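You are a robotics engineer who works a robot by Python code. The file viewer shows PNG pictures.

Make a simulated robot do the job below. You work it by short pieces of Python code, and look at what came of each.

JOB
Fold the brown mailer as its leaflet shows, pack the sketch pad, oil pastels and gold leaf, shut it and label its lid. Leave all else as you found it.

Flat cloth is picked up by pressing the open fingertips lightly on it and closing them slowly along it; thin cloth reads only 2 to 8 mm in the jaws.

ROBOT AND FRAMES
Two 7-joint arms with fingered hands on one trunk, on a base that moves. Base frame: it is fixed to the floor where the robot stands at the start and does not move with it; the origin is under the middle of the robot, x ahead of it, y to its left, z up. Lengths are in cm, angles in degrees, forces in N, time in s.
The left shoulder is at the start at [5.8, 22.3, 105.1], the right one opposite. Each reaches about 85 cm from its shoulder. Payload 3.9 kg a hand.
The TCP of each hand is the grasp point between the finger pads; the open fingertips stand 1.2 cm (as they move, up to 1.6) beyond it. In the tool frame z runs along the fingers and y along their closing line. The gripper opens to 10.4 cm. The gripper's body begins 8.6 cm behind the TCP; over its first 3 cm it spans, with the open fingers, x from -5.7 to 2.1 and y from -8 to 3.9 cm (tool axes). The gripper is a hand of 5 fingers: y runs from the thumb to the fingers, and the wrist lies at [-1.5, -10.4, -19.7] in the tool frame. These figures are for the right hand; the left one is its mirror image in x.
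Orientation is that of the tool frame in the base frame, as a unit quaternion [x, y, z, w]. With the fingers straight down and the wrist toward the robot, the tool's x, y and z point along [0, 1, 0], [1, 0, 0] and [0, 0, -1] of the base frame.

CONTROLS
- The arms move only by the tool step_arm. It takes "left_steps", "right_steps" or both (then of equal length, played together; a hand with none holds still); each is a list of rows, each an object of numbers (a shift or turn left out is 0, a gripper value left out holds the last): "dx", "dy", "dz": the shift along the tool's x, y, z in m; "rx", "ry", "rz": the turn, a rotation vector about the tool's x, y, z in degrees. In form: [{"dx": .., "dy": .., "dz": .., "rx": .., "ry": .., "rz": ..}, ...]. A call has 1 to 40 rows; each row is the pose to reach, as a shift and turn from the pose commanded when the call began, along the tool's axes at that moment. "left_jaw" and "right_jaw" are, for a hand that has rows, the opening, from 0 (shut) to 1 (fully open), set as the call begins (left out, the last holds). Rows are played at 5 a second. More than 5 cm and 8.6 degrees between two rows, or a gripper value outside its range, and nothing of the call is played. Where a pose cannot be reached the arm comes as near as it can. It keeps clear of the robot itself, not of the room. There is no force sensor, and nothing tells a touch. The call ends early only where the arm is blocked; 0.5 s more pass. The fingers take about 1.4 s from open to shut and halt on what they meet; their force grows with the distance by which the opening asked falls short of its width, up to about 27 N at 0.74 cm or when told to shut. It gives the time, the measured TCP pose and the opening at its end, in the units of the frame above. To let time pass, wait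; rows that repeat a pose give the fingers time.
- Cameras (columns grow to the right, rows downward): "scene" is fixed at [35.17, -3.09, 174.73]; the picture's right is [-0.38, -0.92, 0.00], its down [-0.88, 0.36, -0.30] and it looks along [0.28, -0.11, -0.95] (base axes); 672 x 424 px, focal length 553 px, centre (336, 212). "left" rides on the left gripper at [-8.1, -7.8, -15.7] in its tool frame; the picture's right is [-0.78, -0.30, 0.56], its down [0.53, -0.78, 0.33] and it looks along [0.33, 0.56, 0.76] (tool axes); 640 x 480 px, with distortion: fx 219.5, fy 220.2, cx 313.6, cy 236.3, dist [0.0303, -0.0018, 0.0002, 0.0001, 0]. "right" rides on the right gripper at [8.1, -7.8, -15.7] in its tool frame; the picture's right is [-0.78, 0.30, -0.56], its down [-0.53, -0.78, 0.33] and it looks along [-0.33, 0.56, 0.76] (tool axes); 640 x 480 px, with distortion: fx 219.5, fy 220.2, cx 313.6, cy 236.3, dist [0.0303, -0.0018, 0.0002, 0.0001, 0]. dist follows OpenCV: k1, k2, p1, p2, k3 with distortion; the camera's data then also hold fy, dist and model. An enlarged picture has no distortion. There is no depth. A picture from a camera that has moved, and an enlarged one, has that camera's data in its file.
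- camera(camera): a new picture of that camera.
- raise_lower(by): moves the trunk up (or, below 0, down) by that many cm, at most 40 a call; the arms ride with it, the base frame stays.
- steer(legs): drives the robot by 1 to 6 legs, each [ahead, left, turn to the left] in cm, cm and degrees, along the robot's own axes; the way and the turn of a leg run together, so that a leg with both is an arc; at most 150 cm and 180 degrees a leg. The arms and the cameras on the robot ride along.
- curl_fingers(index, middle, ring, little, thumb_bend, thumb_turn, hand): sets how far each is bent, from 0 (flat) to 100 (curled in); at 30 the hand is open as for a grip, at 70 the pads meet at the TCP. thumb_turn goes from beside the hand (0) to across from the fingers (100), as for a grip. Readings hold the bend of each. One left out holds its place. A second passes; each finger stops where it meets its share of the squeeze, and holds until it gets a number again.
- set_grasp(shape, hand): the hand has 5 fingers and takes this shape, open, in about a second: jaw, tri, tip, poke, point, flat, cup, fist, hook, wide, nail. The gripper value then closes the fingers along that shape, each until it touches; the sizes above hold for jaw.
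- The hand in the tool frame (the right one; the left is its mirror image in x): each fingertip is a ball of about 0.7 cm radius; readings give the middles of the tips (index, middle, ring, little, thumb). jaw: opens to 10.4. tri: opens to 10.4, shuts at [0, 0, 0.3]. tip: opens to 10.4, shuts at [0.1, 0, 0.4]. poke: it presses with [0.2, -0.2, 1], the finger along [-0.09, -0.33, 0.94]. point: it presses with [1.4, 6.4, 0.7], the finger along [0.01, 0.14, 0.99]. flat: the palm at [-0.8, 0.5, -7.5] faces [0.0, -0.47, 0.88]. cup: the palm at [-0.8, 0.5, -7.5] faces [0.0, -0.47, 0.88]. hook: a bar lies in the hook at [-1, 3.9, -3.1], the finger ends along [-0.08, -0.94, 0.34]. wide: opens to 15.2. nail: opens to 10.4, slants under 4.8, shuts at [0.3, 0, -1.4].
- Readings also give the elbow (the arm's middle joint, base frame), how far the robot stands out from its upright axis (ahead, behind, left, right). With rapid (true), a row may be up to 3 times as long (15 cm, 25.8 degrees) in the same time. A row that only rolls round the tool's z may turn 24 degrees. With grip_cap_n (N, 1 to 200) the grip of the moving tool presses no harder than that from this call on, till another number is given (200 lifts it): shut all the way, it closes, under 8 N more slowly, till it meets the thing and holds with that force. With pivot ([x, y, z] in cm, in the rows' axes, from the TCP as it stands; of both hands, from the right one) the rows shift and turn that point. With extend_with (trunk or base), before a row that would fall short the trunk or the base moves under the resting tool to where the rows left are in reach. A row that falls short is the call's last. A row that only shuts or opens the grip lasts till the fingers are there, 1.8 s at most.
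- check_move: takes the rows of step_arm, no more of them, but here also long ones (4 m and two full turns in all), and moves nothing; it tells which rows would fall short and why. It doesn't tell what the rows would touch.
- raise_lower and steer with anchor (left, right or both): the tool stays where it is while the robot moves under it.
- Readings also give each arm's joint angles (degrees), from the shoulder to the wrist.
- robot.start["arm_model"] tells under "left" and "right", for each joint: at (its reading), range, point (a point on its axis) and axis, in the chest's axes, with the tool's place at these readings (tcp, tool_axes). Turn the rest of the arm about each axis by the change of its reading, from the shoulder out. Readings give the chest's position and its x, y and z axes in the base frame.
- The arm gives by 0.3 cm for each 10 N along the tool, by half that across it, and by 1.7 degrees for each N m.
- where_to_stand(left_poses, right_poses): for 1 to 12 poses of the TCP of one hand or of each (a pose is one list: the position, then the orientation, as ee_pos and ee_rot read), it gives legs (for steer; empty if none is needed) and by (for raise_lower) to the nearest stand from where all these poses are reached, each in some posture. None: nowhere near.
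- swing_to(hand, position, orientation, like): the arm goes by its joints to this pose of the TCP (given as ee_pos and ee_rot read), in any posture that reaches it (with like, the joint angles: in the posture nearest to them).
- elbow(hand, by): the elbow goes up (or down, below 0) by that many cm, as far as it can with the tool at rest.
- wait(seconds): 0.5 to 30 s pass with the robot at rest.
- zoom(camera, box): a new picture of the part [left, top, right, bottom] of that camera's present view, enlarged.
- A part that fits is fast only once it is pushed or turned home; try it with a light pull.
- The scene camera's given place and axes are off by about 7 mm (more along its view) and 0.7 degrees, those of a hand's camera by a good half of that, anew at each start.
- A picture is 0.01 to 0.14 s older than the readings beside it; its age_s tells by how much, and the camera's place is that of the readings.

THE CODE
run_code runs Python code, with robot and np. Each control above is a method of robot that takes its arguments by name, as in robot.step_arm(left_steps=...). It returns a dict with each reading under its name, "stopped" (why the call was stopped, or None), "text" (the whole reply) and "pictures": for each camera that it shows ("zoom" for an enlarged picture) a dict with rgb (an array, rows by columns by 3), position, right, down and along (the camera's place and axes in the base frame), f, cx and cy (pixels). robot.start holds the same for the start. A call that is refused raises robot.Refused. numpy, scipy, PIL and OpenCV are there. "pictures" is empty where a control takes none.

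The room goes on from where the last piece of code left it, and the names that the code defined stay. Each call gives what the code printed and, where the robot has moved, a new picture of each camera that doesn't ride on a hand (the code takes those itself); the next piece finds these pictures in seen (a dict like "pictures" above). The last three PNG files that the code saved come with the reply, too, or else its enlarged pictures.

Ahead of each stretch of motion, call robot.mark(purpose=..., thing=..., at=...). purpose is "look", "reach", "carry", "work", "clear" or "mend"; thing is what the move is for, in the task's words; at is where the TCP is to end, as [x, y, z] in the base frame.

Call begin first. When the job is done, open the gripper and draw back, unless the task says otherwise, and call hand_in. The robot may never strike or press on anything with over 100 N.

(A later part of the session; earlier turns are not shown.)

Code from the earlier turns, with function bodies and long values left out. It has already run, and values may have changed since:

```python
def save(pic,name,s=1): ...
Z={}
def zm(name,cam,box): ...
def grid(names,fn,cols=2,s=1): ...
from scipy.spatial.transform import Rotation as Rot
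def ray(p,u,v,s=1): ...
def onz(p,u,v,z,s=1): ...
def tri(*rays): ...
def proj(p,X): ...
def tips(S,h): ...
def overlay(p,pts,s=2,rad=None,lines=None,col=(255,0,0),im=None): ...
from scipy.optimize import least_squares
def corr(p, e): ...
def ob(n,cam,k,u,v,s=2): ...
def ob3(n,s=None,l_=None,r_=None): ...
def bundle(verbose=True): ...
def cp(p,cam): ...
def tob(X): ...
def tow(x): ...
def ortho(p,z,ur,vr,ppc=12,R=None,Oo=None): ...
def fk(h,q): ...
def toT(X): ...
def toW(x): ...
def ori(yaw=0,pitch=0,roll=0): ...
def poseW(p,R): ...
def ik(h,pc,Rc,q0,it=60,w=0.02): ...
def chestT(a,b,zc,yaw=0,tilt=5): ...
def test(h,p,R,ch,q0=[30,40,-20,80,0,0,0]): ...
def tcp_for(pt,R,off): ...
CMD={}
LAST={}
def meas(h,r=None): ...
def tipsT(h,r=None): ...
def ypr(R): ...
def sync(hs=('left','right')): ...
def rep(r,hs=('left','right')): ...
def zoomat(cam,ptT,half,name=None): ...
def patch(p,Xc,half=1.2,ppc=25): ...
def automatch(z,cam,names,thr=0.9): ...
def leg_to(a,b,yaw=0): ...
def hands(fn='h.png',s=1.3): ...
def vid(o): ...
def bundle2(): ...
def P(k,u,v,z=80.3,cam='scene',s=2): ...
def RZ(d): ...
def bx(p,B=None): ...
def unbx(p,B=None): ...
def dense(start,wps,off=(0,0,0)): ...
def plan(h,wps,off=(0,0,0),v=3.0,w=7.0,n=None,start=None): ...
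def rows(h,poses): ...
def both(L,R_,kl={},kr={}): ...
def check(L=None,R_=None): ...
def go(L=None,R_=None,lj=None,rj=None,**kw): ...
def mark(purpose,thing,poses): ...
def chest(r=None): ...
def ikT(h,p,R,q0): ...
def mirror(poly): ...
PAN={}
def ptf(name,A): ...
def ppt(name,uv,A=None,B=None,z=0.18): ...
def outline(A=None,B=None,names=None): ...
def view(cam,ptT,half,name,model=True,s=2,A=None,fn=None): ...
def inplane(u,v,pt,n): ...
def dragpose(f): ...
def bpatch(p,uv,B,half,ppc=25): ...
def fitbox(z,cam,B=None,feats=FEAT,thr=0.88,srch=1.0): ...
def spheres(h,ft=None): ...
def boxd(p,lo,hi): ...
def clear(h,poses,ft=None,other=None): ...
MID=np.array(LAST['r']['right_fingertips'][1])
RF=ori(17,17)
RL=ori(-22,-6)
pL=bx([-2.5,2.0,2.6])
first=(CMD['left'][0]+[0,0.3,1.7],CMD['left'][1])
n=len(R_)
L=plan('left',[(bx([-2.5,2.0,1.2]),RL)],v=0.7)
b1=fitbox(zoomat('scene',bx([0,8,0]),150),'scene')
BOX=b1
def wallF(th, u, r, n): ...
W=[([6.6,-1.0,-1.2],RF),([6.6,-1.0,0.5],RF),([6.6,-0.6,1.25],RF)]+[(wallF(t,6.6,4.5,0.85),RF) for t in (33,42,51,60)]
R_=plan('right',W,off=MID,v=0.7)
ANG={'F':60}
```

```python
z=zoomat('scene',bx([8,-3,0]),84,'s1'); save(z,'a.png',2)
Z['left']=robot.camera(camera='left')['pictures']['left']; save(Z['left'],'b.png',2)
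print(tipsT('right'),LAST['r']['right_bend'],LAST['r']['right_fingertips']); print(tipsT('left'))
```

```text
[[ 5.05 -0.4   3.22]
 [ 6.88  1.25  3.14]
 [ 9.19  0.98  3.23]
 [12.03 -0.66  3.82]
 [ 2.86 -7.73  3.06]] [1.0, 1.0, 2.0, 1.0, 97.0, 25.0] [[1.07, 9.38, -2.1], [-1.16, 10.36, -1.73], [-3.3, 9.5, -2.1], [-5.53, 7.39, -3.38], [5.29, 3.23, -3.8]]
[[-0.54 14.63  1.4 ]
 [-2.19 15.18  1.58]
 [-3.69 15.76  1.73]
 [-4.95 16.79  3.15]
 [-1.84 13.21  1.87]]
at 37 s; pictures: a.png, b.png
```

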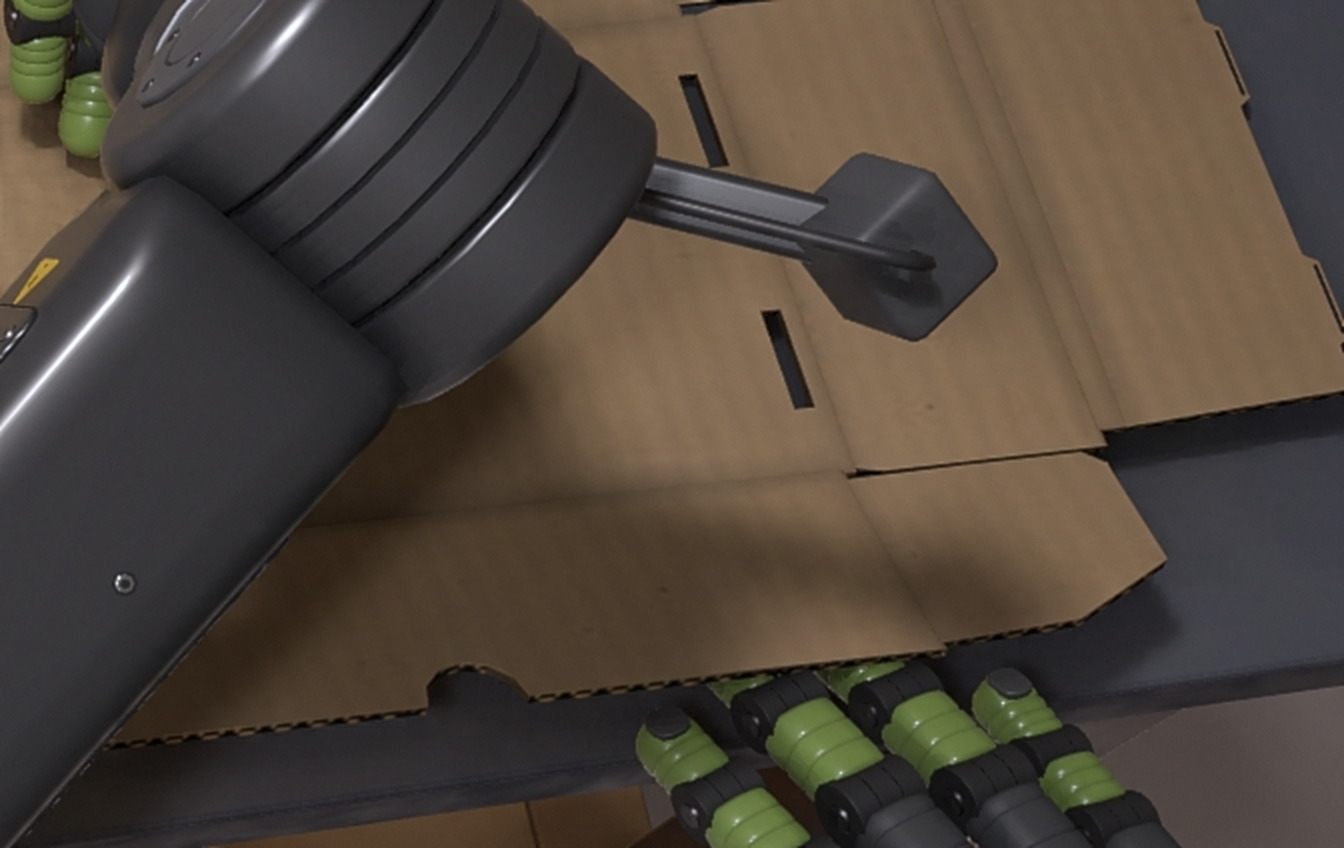

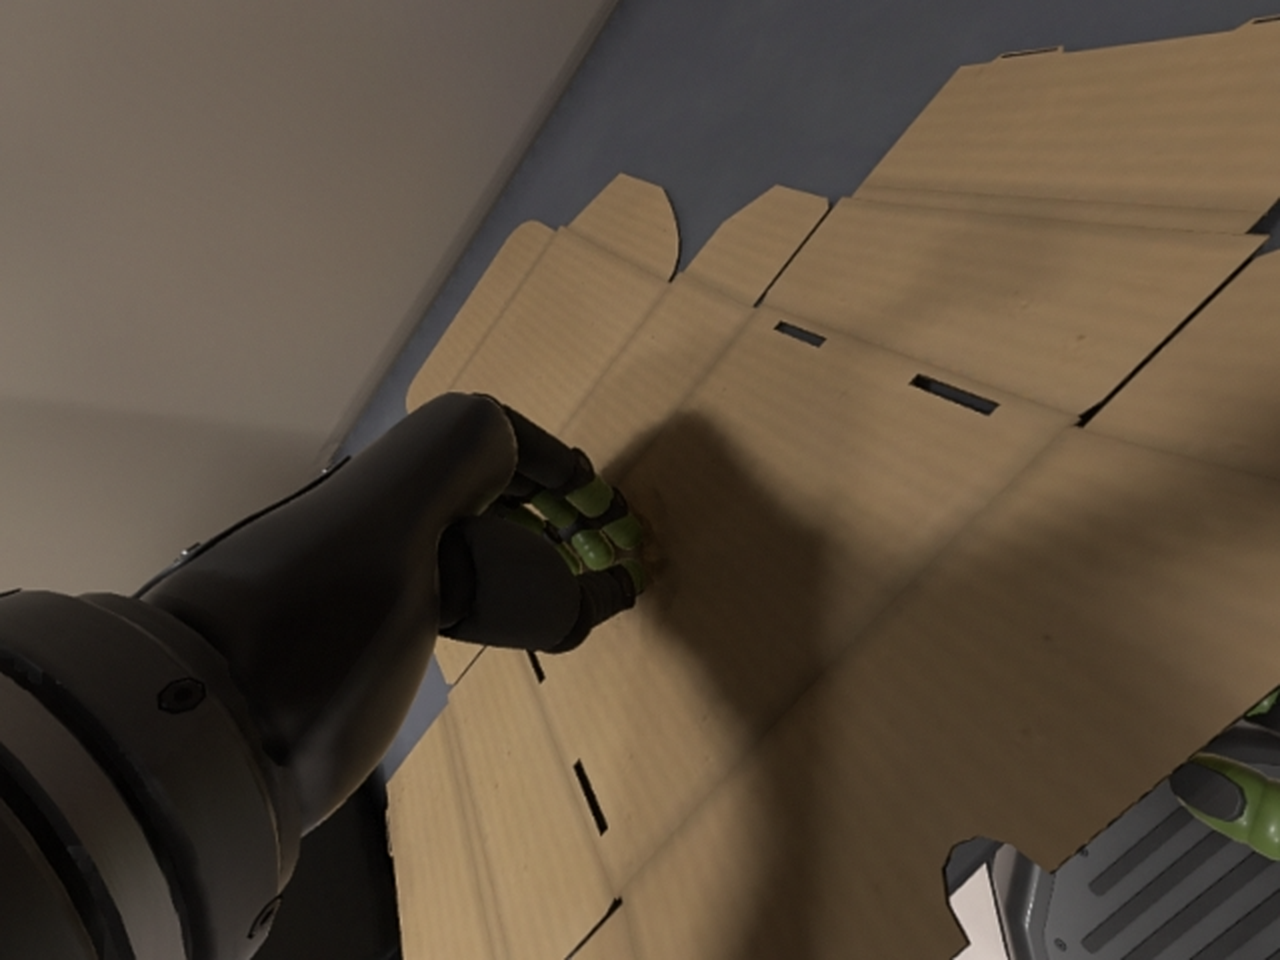

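```python
def ptf(name,A):
    par,hp,ax,_=PAN[name]
    if par is None:
        return Rot.from_euler('XY',[A.get('tip',0),A.get('roll',0)],degrees=True).as_matrix(),np.array([0,0,A.get('dz',0)])
    Rp,tp=ptf(par,A); R=Rot.from_rotvec(np.array(ax,float)*np.radians(A.get(name,0))).as_matrix(); h=np.array([hp[0],hp[1],0.12])
    return Rp@R,Rp@(h-R@h)+tp
def fit(obs,free,pose=True,A0=None,apply=True):
    """obs: (zoomname, cam, panel, (u,v), px, py[, z]) in 2x pixels"""
    global BOX,ANG
    A0=dict(ANG if A0 is None else A0)
    def unpack(x):
        A=dict(A0); A.update(zip(free,x[:len(free)])); return A,(x[len(free):] if pose else BOX)
    def res(x):
        A,B=unpack(x); r=[]
        for o in obs:
            k,cam,pn,uv,px,py=o[:6]; p=cp(Z[k],cam); Xw=toW(ppt(pn,[uv],A,B,z=o[6] if len(o)>6 else 0.18))[0]
            r+=list((proj(p,Xw)[0]-[px/2,py/2])*((Xw-p['position'])@p['along'])/p['f'])
        return np.array(r)
    s=least_squares(res,np.r_[[A0.get(f,0) for f in free],BOX if pose else []],loss='soft_l1',f_scale=0.1)
    A,B=unpack(s.x); print({f:round(float(A[f]),2) for f in free},B,'res',np.linalg.norm(s.fun.reshape(-1,2),axis=1).round(2))
    if apply: ANG=A; BOX=np.array(B)
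    return A,B
ANG={'F':10}
fit([('s1','scene','floor',(9.46,4.46),679,76),('s1','scene','floor',(9.92,1.92),728,165),('s1','scene','floor',(9.46,-1.92),761,312),('s1','scene','floor',(9.92,-4.46),814,406),
('s1','scene','oR',(15.93,-6.2),1105,444),('s1','scene','F',(10.1,-11.57),944,648),('s1','scene','F',(-1.08,-11.57),427,708),('s1','scene','F',(1.08,-11.57),530,697),('s1','scene','eFR',(15.66,-9.77),1166,557),
('left','left','floor',(9.46,4.46),773,329),('left','left','floor',(9.92,1.92),827,339),('left','left','floor',(9.46,-1.92),908,384),('left','left','floor',(9.92,-4.46),1000,404),
('left','left','floor',(-9.46,-4.46),608,829),('left','left','floor',(-9.92,-1.92),573,765),('left','left','F',(1.08,-11.57),1054,872),('left','left','oR',(15.93,-6.2),1270,235),('left','left','wR',(13.82,21.05),621,173),('left','left','lid',(9.28,23.35),563,226),('left','left','eBR',(15.66,9.77),777,185)],
['tip','roll','dz','F','B','oR','lid']);
```

```text
{'tip': -9.65, 'roll': 0.13, 'dz': 1.08, 'F': 15.35, 'B': 11.56, 'oR': 0.73, 'lid': -2.76} [ 0.96 11.66 -1.68] res [0.05 0.06 0.06 0.04 0.07 0.1  0.04 0.02 0.09 0.07 0.02 0.05 0.04 0.08 0.03 0.11 0.04 0.06 0.06 0.02]
at 37 s; pictures: none, as the robot has not moved
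```

```python
RF=ori(15,25); RL=ori(-80,-4,3)
Bf=np.array([0.96,11.6,-1.7])
p0,R0_=CMD['left']
L=plan('left',[(p0+[0,0,0.3],R0_)],n=3)
L+=plan('left',[(p0+[0,-0.2,2.8],R0_),(bx([0.5,-0.8,4.0],Bf),RL)],v=1.2,w=8,start=L[-1])
R_=plan('right',[([6.8,0.95,1.45],RF)],off=MID,n=5); R_+=[R_[-1]]*(len(L)-len(R_))
clear('right',R_,other=L); check(L,R_)
mark('mend','brown mailer floor panel',L); go(L,R_)
print(tipsT('right'))
z=zoomat('scene',bx([8,-3,0]),84,'s1'); save(z,'a.png',2)
hands()
```

```text
right {'table': (0.3, 't1', 4)}
14 rows: every row is in reach
left fingertips at the last pose, as now bent (base frame): [[55.9, -47.2, 83.6], [57.6, -47.3, 83.8], [59.2, -47.4, 84.1], [60.7, -47.9, 85.5], [56.6, -45.4, 84.0]]
right fingertips at the last pose, as now bent (base frame): [[44.7, -46.9, 81.2], [45.8, -49.1, 81.3], [44.8, -51.3, 81.2], [42.4, -53.5, 81.5], [38.4, -42.8, 80.1]]
t 39.9
left [ 1.26 10.61  4.05] [-80.3  -4.    2.8] w 0.68 err [-0.17 -0.18  0.05] 0.4deg q [ 56.  13. -53.  79.  63. -76. -32.] elb [-29. -11.  18.]
right [ 7.85 -7.89 -4.8 ] [15.1 24.8 -0.1] w 6.18 err [-0.16 -0.14 -0.  ] 0.2deg q [-12.  32. -43. 128. -32. -48.  53.] elb [ 38. -44.   8.]
[[ 4.83 -0.8   1.04]
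 [ 6.55  0.89  1.33]
 [ 9.    0.48  1.46]
 [11.81 -1.35  1.38]
 [ 2.46 -8.03  0.08]]
at 40 s; pictures: scene, a.png, h.png
```

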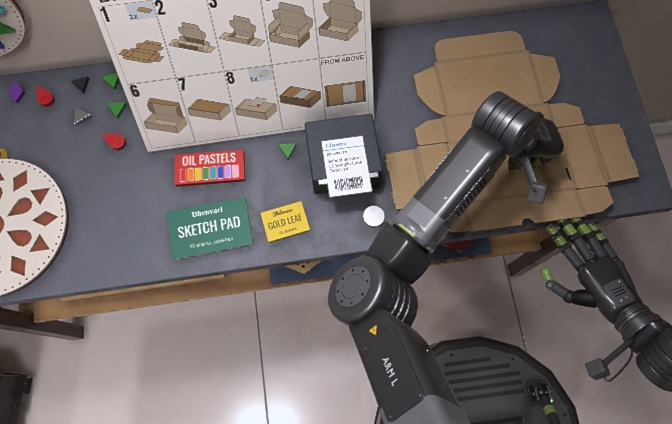

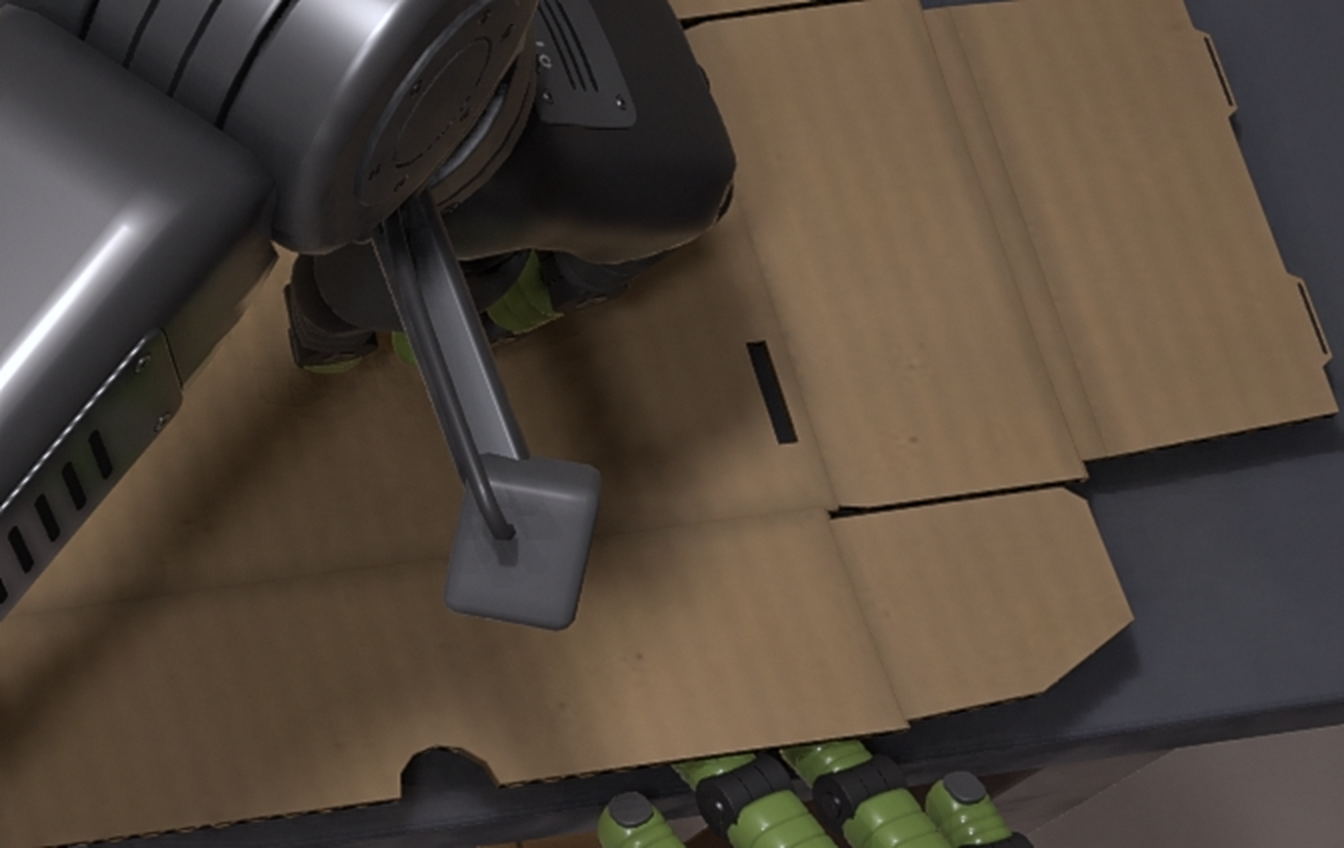

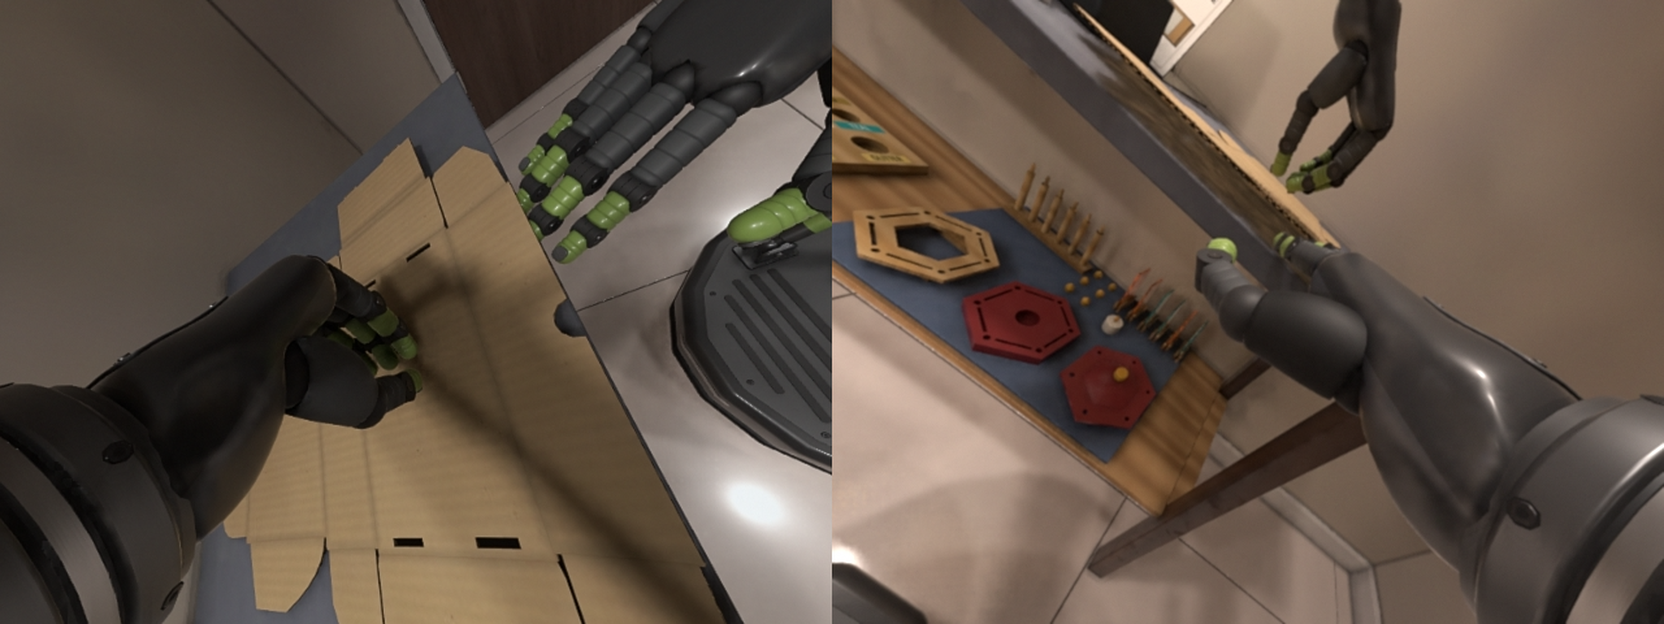

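```python
ANG={'F':3,'tip':-3,'dz':1.4}
s=2/1.3
fit([('s1','scene','floor',(9.46,-1.92),746,344),('s1','scene','floor',(9.92,-4.46),798,442),
('s1','scene','oR',(15.93,-6.2),1087,477),('s1','scene','F',(10.1,-11.57),909,725),('s1','scene','F',(-1.08,-11.57),400,798),('s1','scene','F',(1.08,-11.57),498,784),('s1','scene','eFR',(15.66,-9.77),1134,618),('s1','scene','iR',(21.84,-5.49),1338,410),('s1','scene','iR',(21.84,4.4),1196,30),
('left','left','floor',(-9.46,-4.46),519*s,538*s),('left','left','floor',(-9.92,-1.92),476*s,548*s),('left','left','floor',(-9.46,4.46),394*s,538*s),('left','left','floor',(9.92,-4.46),428*s,243*s),('left','left','F',(1.08,-11.57),568*s,298*s),('left','left','F',(-1.08,-11.57),585*s,335*s),('left','left','wL',(-13.82,21.05),256*s,608*s),('left','left','iR',(21.84,-5.49),409*s,138*s)],
['tip','roll','dz','F','B']);
print(ppt('F',[(6.3,-11.57),(8.7,-11.57)]),ppt('floor',[(0,-6.08)]))
```

```text
{'tip': -5.1, 'roll': -0.51, 'dz': 1.38, 'F': 4.78, 'B': 3.96} [ 0.61 11.63 -0.51] res [0.1  0.06 0.04 0.02 0.1  0.07 0.05 0.06 0.13 0.06 0.08 0.1  0.31 0.17 0.17 0.02 0.35]
[[6.8  0.14 3.1 ]
 [9.2  0.12 3.12]] [[0.55 5.59 2.1 ]]
at 40 s; pictures: none, as the robot has not moved
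```

```python
BOX=np.array([0.7,11.6,-0.6]); ANG={'F':27}
pL=bx([0.8,-0.7,0.85])
L=plan('left',[(pL,RL)],v=0.55)
R_=plan('right',[([6.8,1.3,1.45],RF)],off=MID,n=len(L))
mark('work','brown mailer front wall',L); go(L,R_)
print(tipsT('right'),LAST['r']['right_bend']); print(tipsT('left'))
view('scene',bx([8,-3,0]),84,'a'); view('left',bx([2,-5,0]),200,'b');
```

```text
t 41.9
left [ 1.56 10.69  1.42] [-80.1  -3.4   2.8] w 0.58 err [ 0.07 -0.21  0.57] 0.6deg q [ 54.  12. -53.  77.  62. -72. -34.] elb [-29. -11.  17.]
right [ 7.95 -7.47 -5.03] [14.9 24.3  0.2] w 6.12 err [-0.06 -0.07 -0.23] 0.8deg q [-10.  32. -43. 127. -31. -48.  52.] elb [ 37. -43.   8.]
[[ 4.94 -0.32  0.74]
 [ 6.65  1.29  0.7 ]
 [ 9.17  0.94  0.88]
 [11.92 -0.87  1.07]
 [ 2.66 -7.47 -0.23]] [1.0, 3.0, 2.0, 1.0, 95.0, 25.0]
[[ 2.33 10.14  1.12]
 [ 2.33 11.92  1.04]
 [ 2.04 13.5   1.28]
 [ 2.22 15.03  2.79]
 [ 0.38 10.46  1.23]]
at 42 s; pictures: scene, a.png, b.png
```

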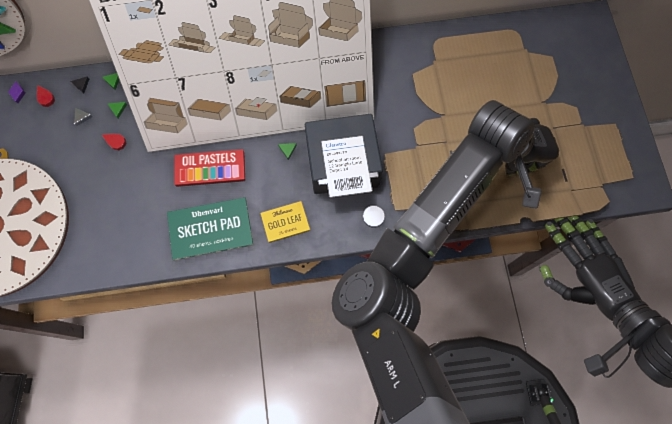

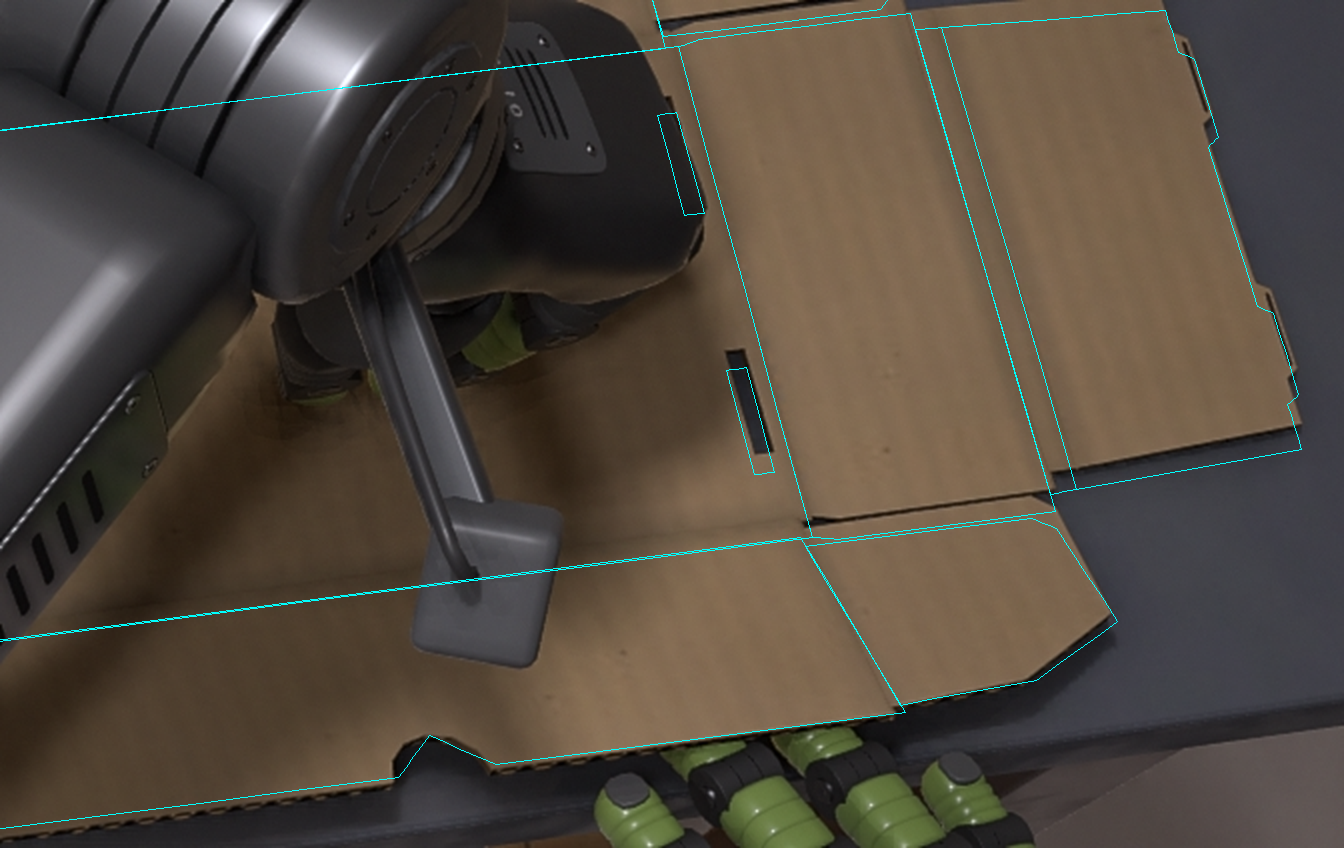

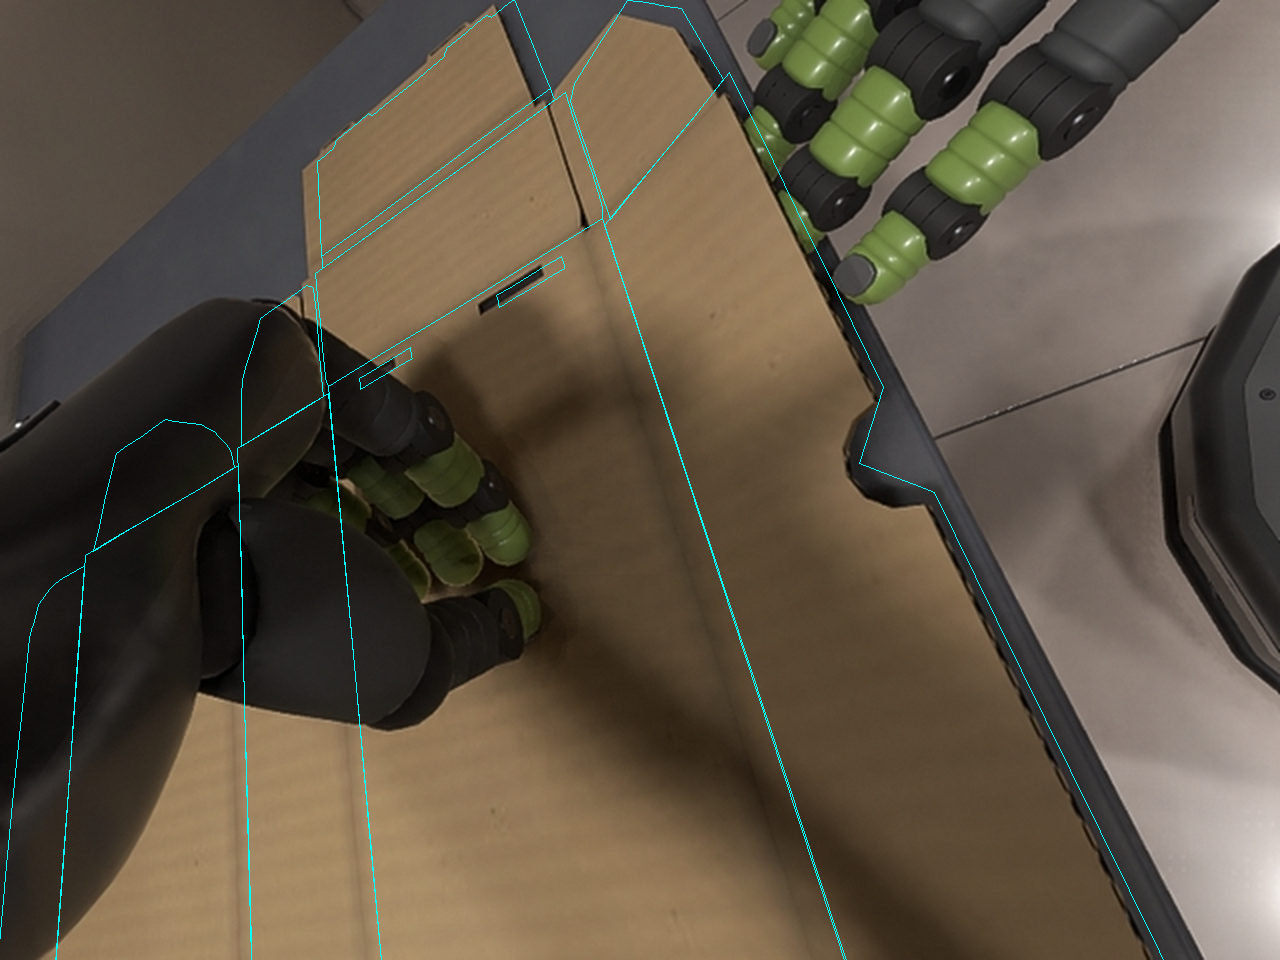

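```python
ANG={'F':20}
fit([('a','scene','floor',(9.46,-1.92),725,352),('a','scene','floor',(9.92,-4.46),773,453),
('a','scene','oR',(15.93,-6.2),1054,488),('a','scene','F',(10.1,-11.57),901,712),('a','scene','F',(-1.08,-11.57),392,778),('a','scene','F',(1.08,-11.57),492,766),('a','scene','eFR',(15.66,-9.77),1113,610),('a','scene','iR',(21.84,-5.49),1302,424),
('b','left','floor',(9.46,-1.92),481,315),('b','left','floor',(9.92,-4.46),541,266),('b','left','F',(10.1,-11.57),725,93),('b','left','F',(1.08,-11.57),874,402),('b','left','F',(-1.08,-11.57),926,505),('b','left','iR',(21.84,-5.49),493,5),('b','left','iR',(21.84,5.49),303,170),('b','left','eFR',(15.66,-9.77),622,15)],
['tip','roll','dz','F']);
print(ppt('F',[(6.3,-11.57),(8.7,-11.57)]),ppt('floor',[(0,-6.08)]))
```

```text
{'tip': 0.0, 'roll': -0.52, 'dz': -0.01, 'F': 19.15} [ 0.74 12.08 -0.16] res [0.13 0.12 0.09 0.16 0.04 0.09 0.08 0.11 0.13 0.16 0.05 0.1  0.13 0.18 0.1  0.07]
[[6.99 0.82 2.02]
 [9.39 0.81 2.04]] [[0.72 6.   0.17]]
at 42 s; pictures: none, as the robot has not moved
```

```python
W=[(wallF(t,6.0,4.5,0.85),ori(15,25-(t-30)*0.15)) for t in (32,40,48,56,62)]
R_=plan('right',W,off=MID,v=0.6)
mark('work','brown mailer front wall',R_); go(None,R_)
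print(tipsT('right'),LAST['r']['right_bend']); print(tipsT('left'))
ANG={'F':53}
view('scene',bx([8,-3,0]),84,'a'); view('left',bx([2,-5,0]),200,'b');
```

```text
t 43.5
left [ 1.39 10.86  1.55] [-80.2  -3.6   2.9] w 0.59 err [-0.1  -0.03  0.7 ] 0.5deg q [ 54.  12. -53.  76.  62. -72. -35.] elb [-29. -12.  17.]
right [ 8.12 -6.14 -2.02] [14.6 19.6  0.6] w 6.18 err [ 0.07 -0.09 -0.2 ] 0.8deg q [ -3.  33. -44. 132. -18. -60.  46.] elb [ 38. -40.   8.]
[[ 5.05  1.45  3.12]
 [ 6.9   2.98  2.64]
 [ 9.25  2.71  3.15]
 [12.03  0.92  3.59]
 [ 2.58 -5.81  2.77]] [1.0, 3.0, 3.0, 1.0, 95.0, 25.0]
[[ 2.39 10.45  1.13]
 [ 2.16 12.09  1.17]
 [ 1.87 13.67  1.41]
 [ 2.06 15.2   2.92]
 [ 0.21 10.64  1.36]]
at 44 s; pictures: scene, a.png, b.png
```

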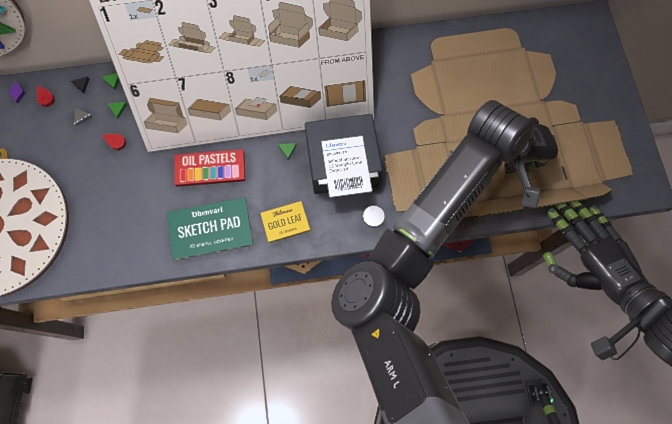

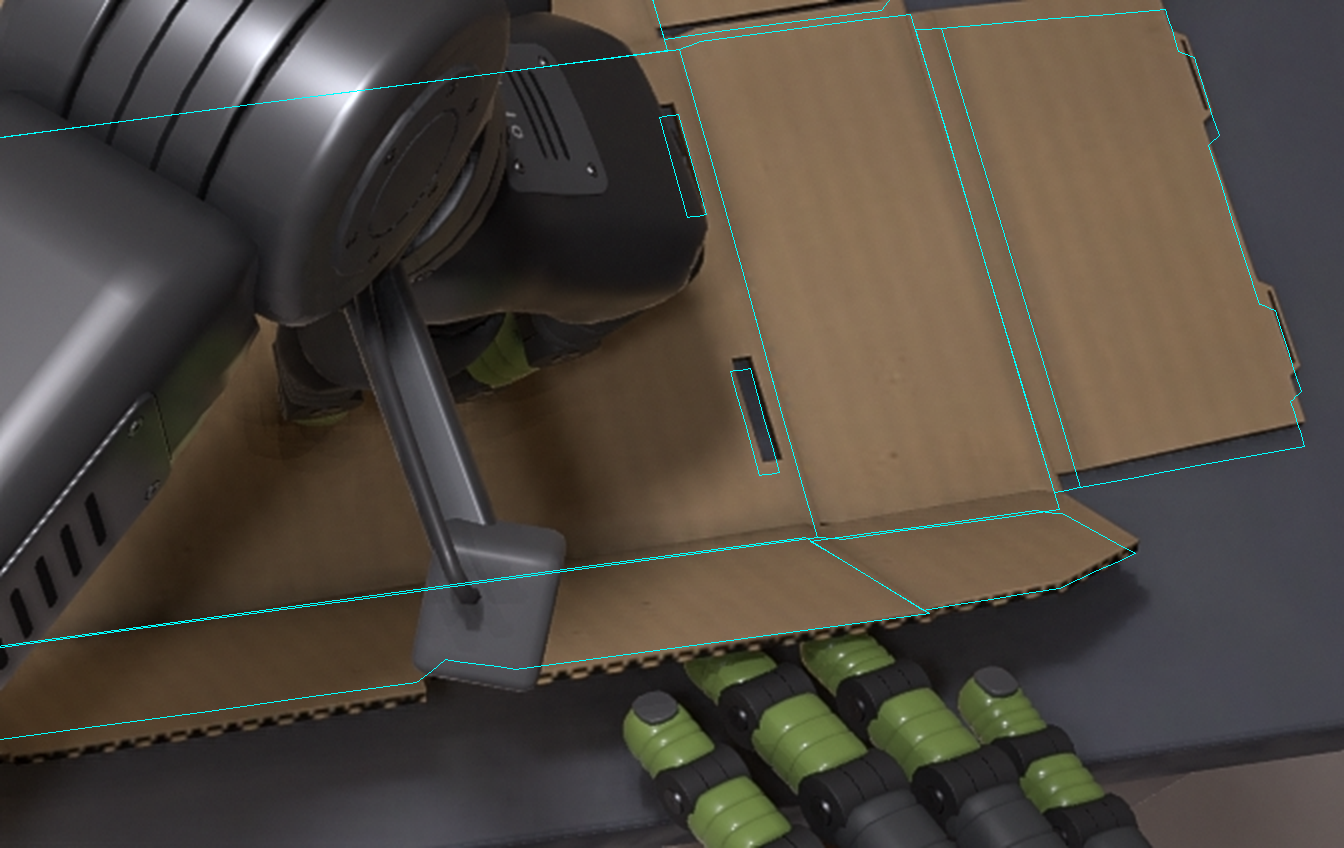

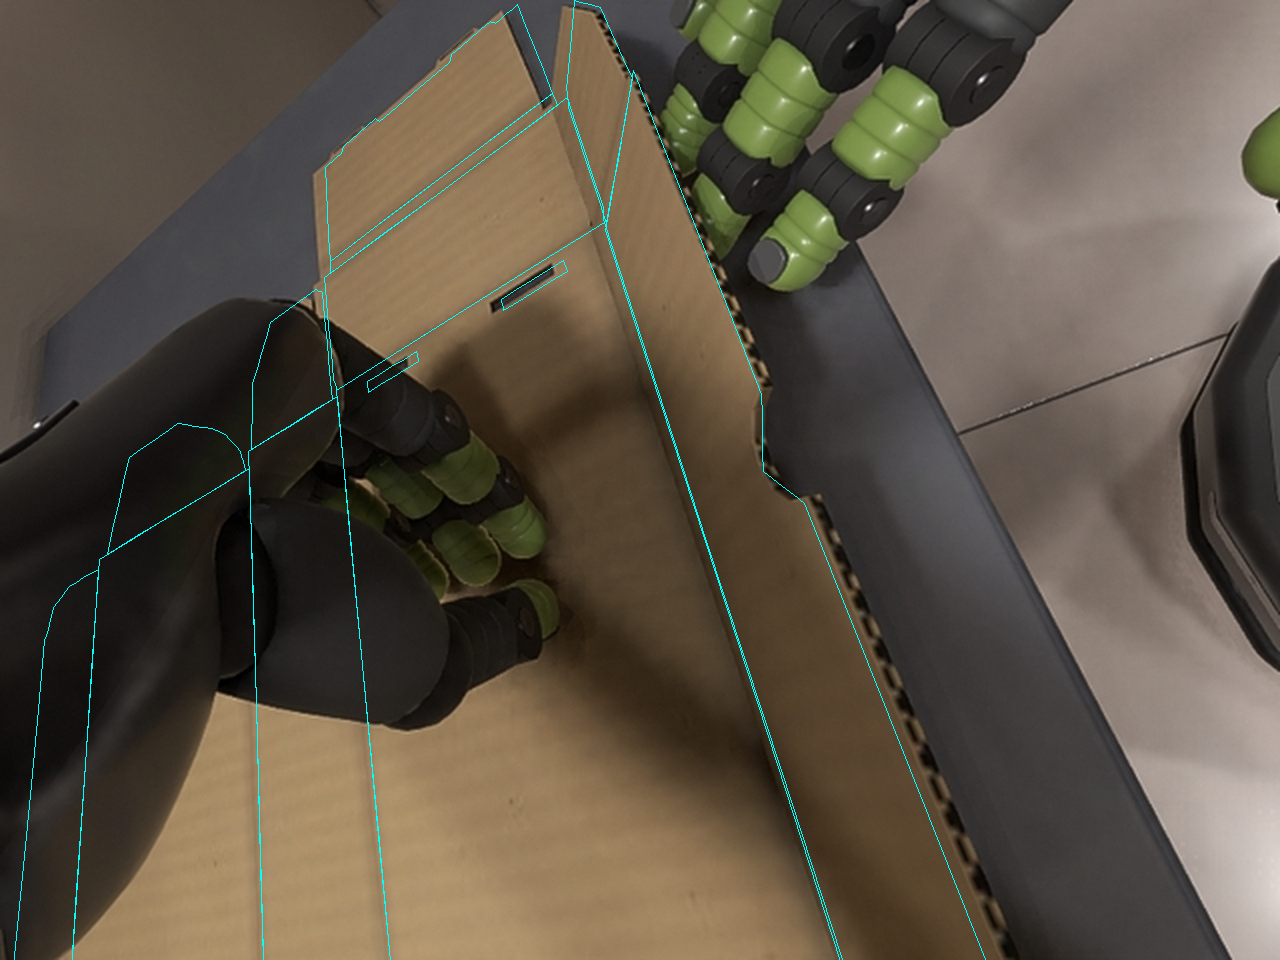

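```python
BOX=BOX+[0,0.18,0.6]
RF=ori(15,18)
W=[(wallF(t,6.0,4.45,0.85),RF) for t in (72,82,92,102,112,120)]
R_=plan('right',W,off=MID,v=0.7)
mark('work','brown mailer front wall',R_); go(None,R_)
print(tipsT('right'),LAST['r']['right_bend']); print(tipsT('left'))
ANG={'F':115}
view('scene',bx([8,-3,0]),84,'a'); view('left',bx([2,-5,0]),200,'b');
```

```text
t 45.5
left [ 1.54 10.61  1.53] [-80.2  -3.5   3. ] w 0.7 err [ 0.05 -0.28  0.68] 0.6deg q [ 54.  12. -53.  77.  62. -72. -35.] elb [-29. -12.  17.]
right [ 8.18 -1.64 -0.57] [14.8 18.5  0.1] w 6.18 err [0.02 0.01 0.19] 0.5deg q [  6.  31. -42. 129.  -9. -64.  42.] elb [ 37. -35.   7.]
[[ 5.05  6.04  4.39]
 [ 6.77  7.57  4.16]
 [ 9.17  7.41  4.7 ]
 [12.02  5.51  4.97]
 [ 2.66 -1.32  4.02]] [1.0, 2.0, 0.0, 1.0, 95.0, 25.0]
[[ 2.69 10.17  1.08]
 [ 2.31 11.84  1.16]
 [ 2.02 13.42  1.39]
 [ 2.21 14.94  2.9 ]
 [ 0.36 10.39  1.34]]
at 46 s; pictures: scene, a.png, b.png
```

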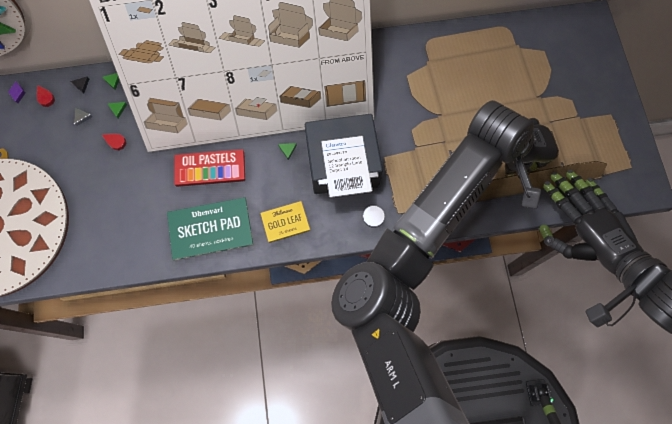

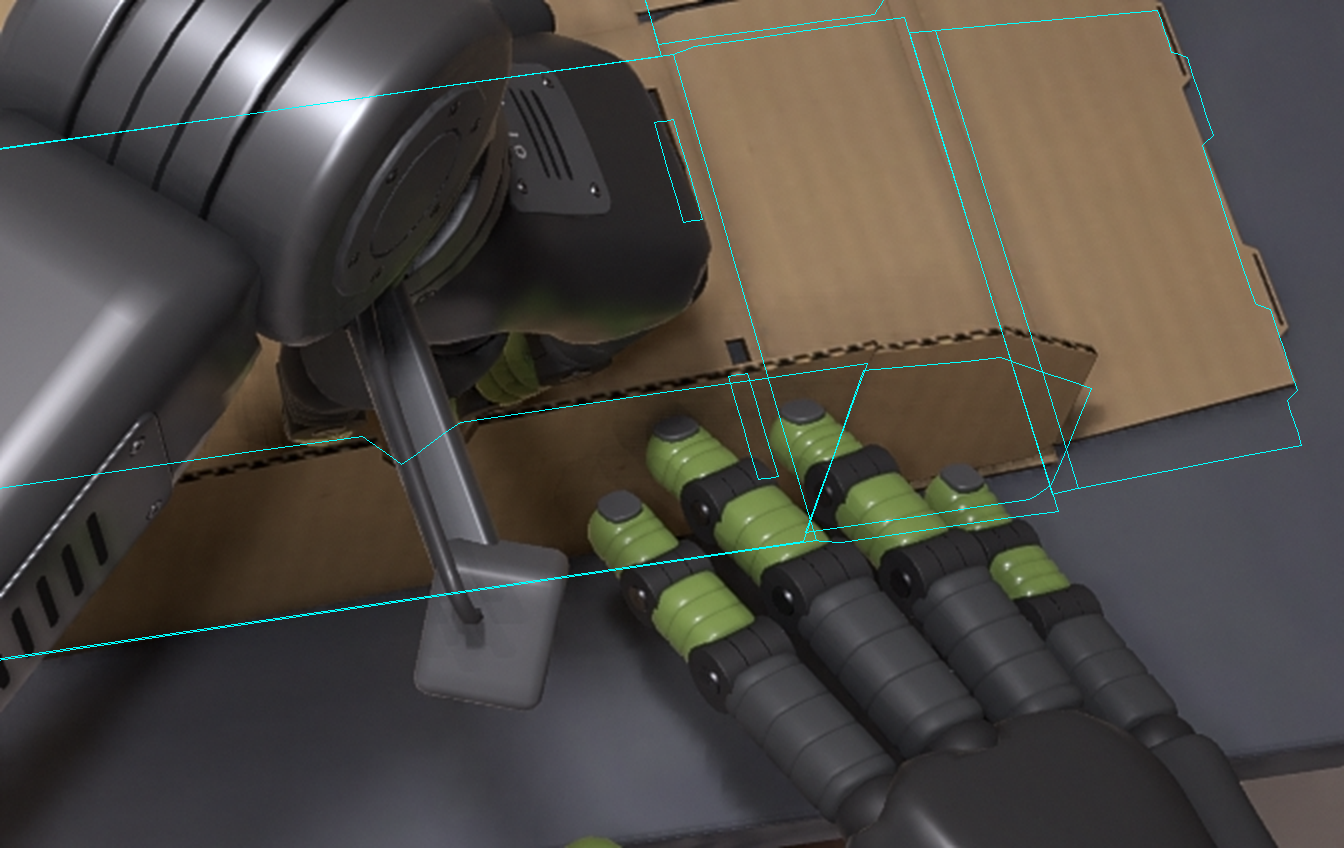

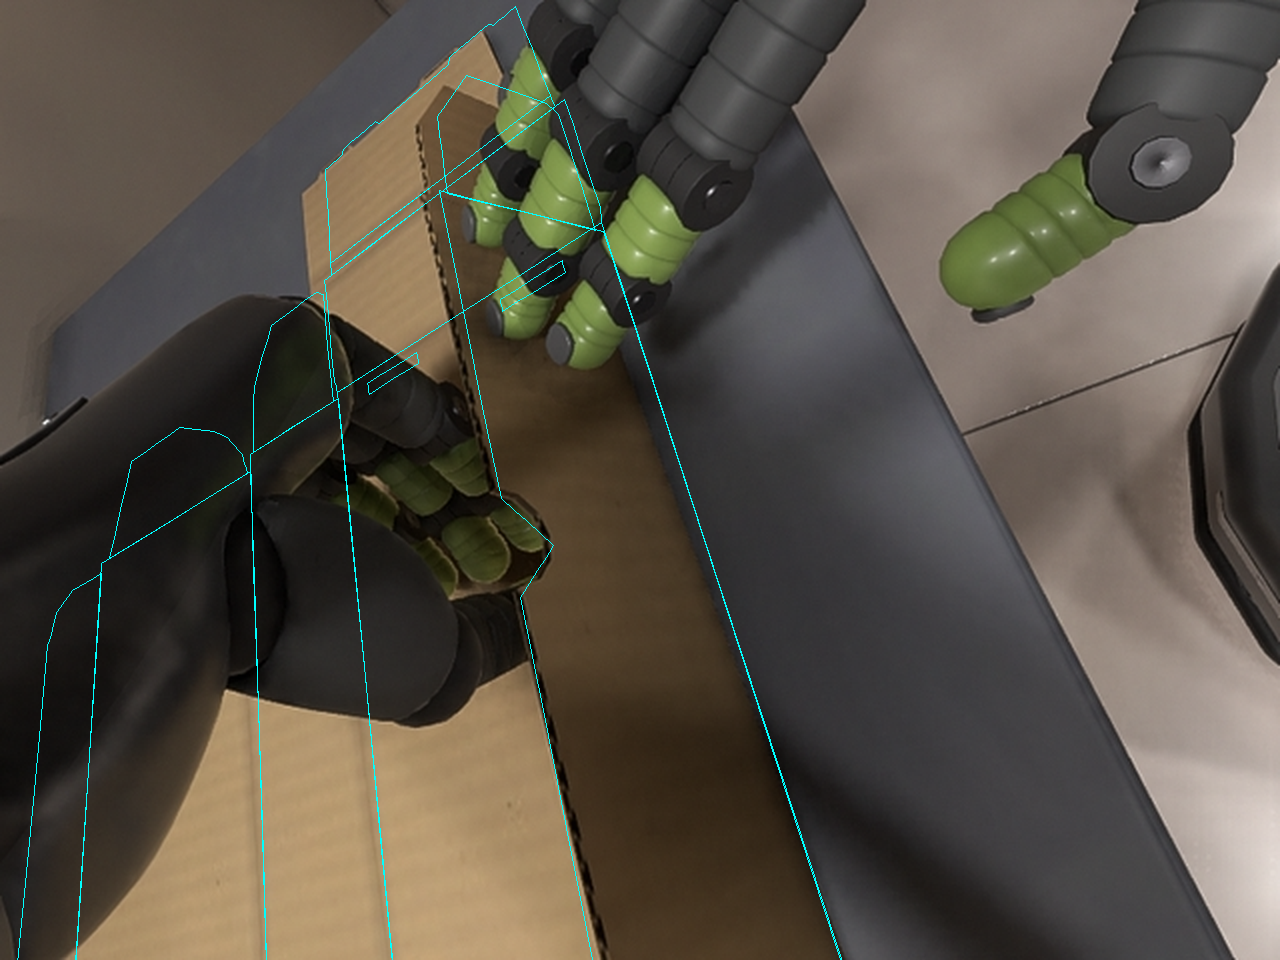

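```python
ANG={'F':112}
fit([('a','scene','floor',(9.46,-1.92),724,341),('a','scene','floor',(9.92,-1.92),744,338),('a','scene','oR',(15.93,-6.2),1057,458),('a','scene','iR',(21.84,-5.49),1296,382),('a','scene','F',(10.1,-11.57),876,342),('a','scene','eFR',(15.66,-9.77),1096,350),('a','scene','eBR',(10.08,6.38),635,13),
('b','left','iR',(21.84,-5.49),485,30),('b','left','iR',(21.84,5.49),302,193),('b','left','eFR',(13.19,-11.15),416,124),('b','left','F',(-1.08,-11.57),512,596)],['F'])
F_max=ANG['F']
R_=plan('right',[([6.8,3.2,4.3],RF)],off=MID,v=1.2)
mark('clear','brown mailer front wall',R_); go(None,R_)
ANG={'F':85}
view('scene',bx([8,-3,0]),84,'a'); view('left',bx([2,-5,0]),200,'b');
```

```text
{'F': 110.27} [ 0.76 12.65  3.35] res [0.03 0.05 0.04 0.06 0.09 0.1  0.03 0.08 0.12 0.06 0.26]
t 47.0
left [ 1.57 10.66  1.51] [-80.1  -3.5   3. ] w 0.68 err [ 0.08 -0.24  0.66] 0.6deg q [ 54.  12. -53.  76.  62. -72. -35.] elb [-29. -12.  17.]
right [ 8.23 -6.16 -0.7 ] [14.9 18.1 -0. ] w 6.12 err [0.03 0.01 0.14] 0.1deg q [ -0.  33. -44. 134. -15. -64.  44.] elb [ 38. -39.   8.]
at 47 s; pictures: scene, a.png, b.png
```

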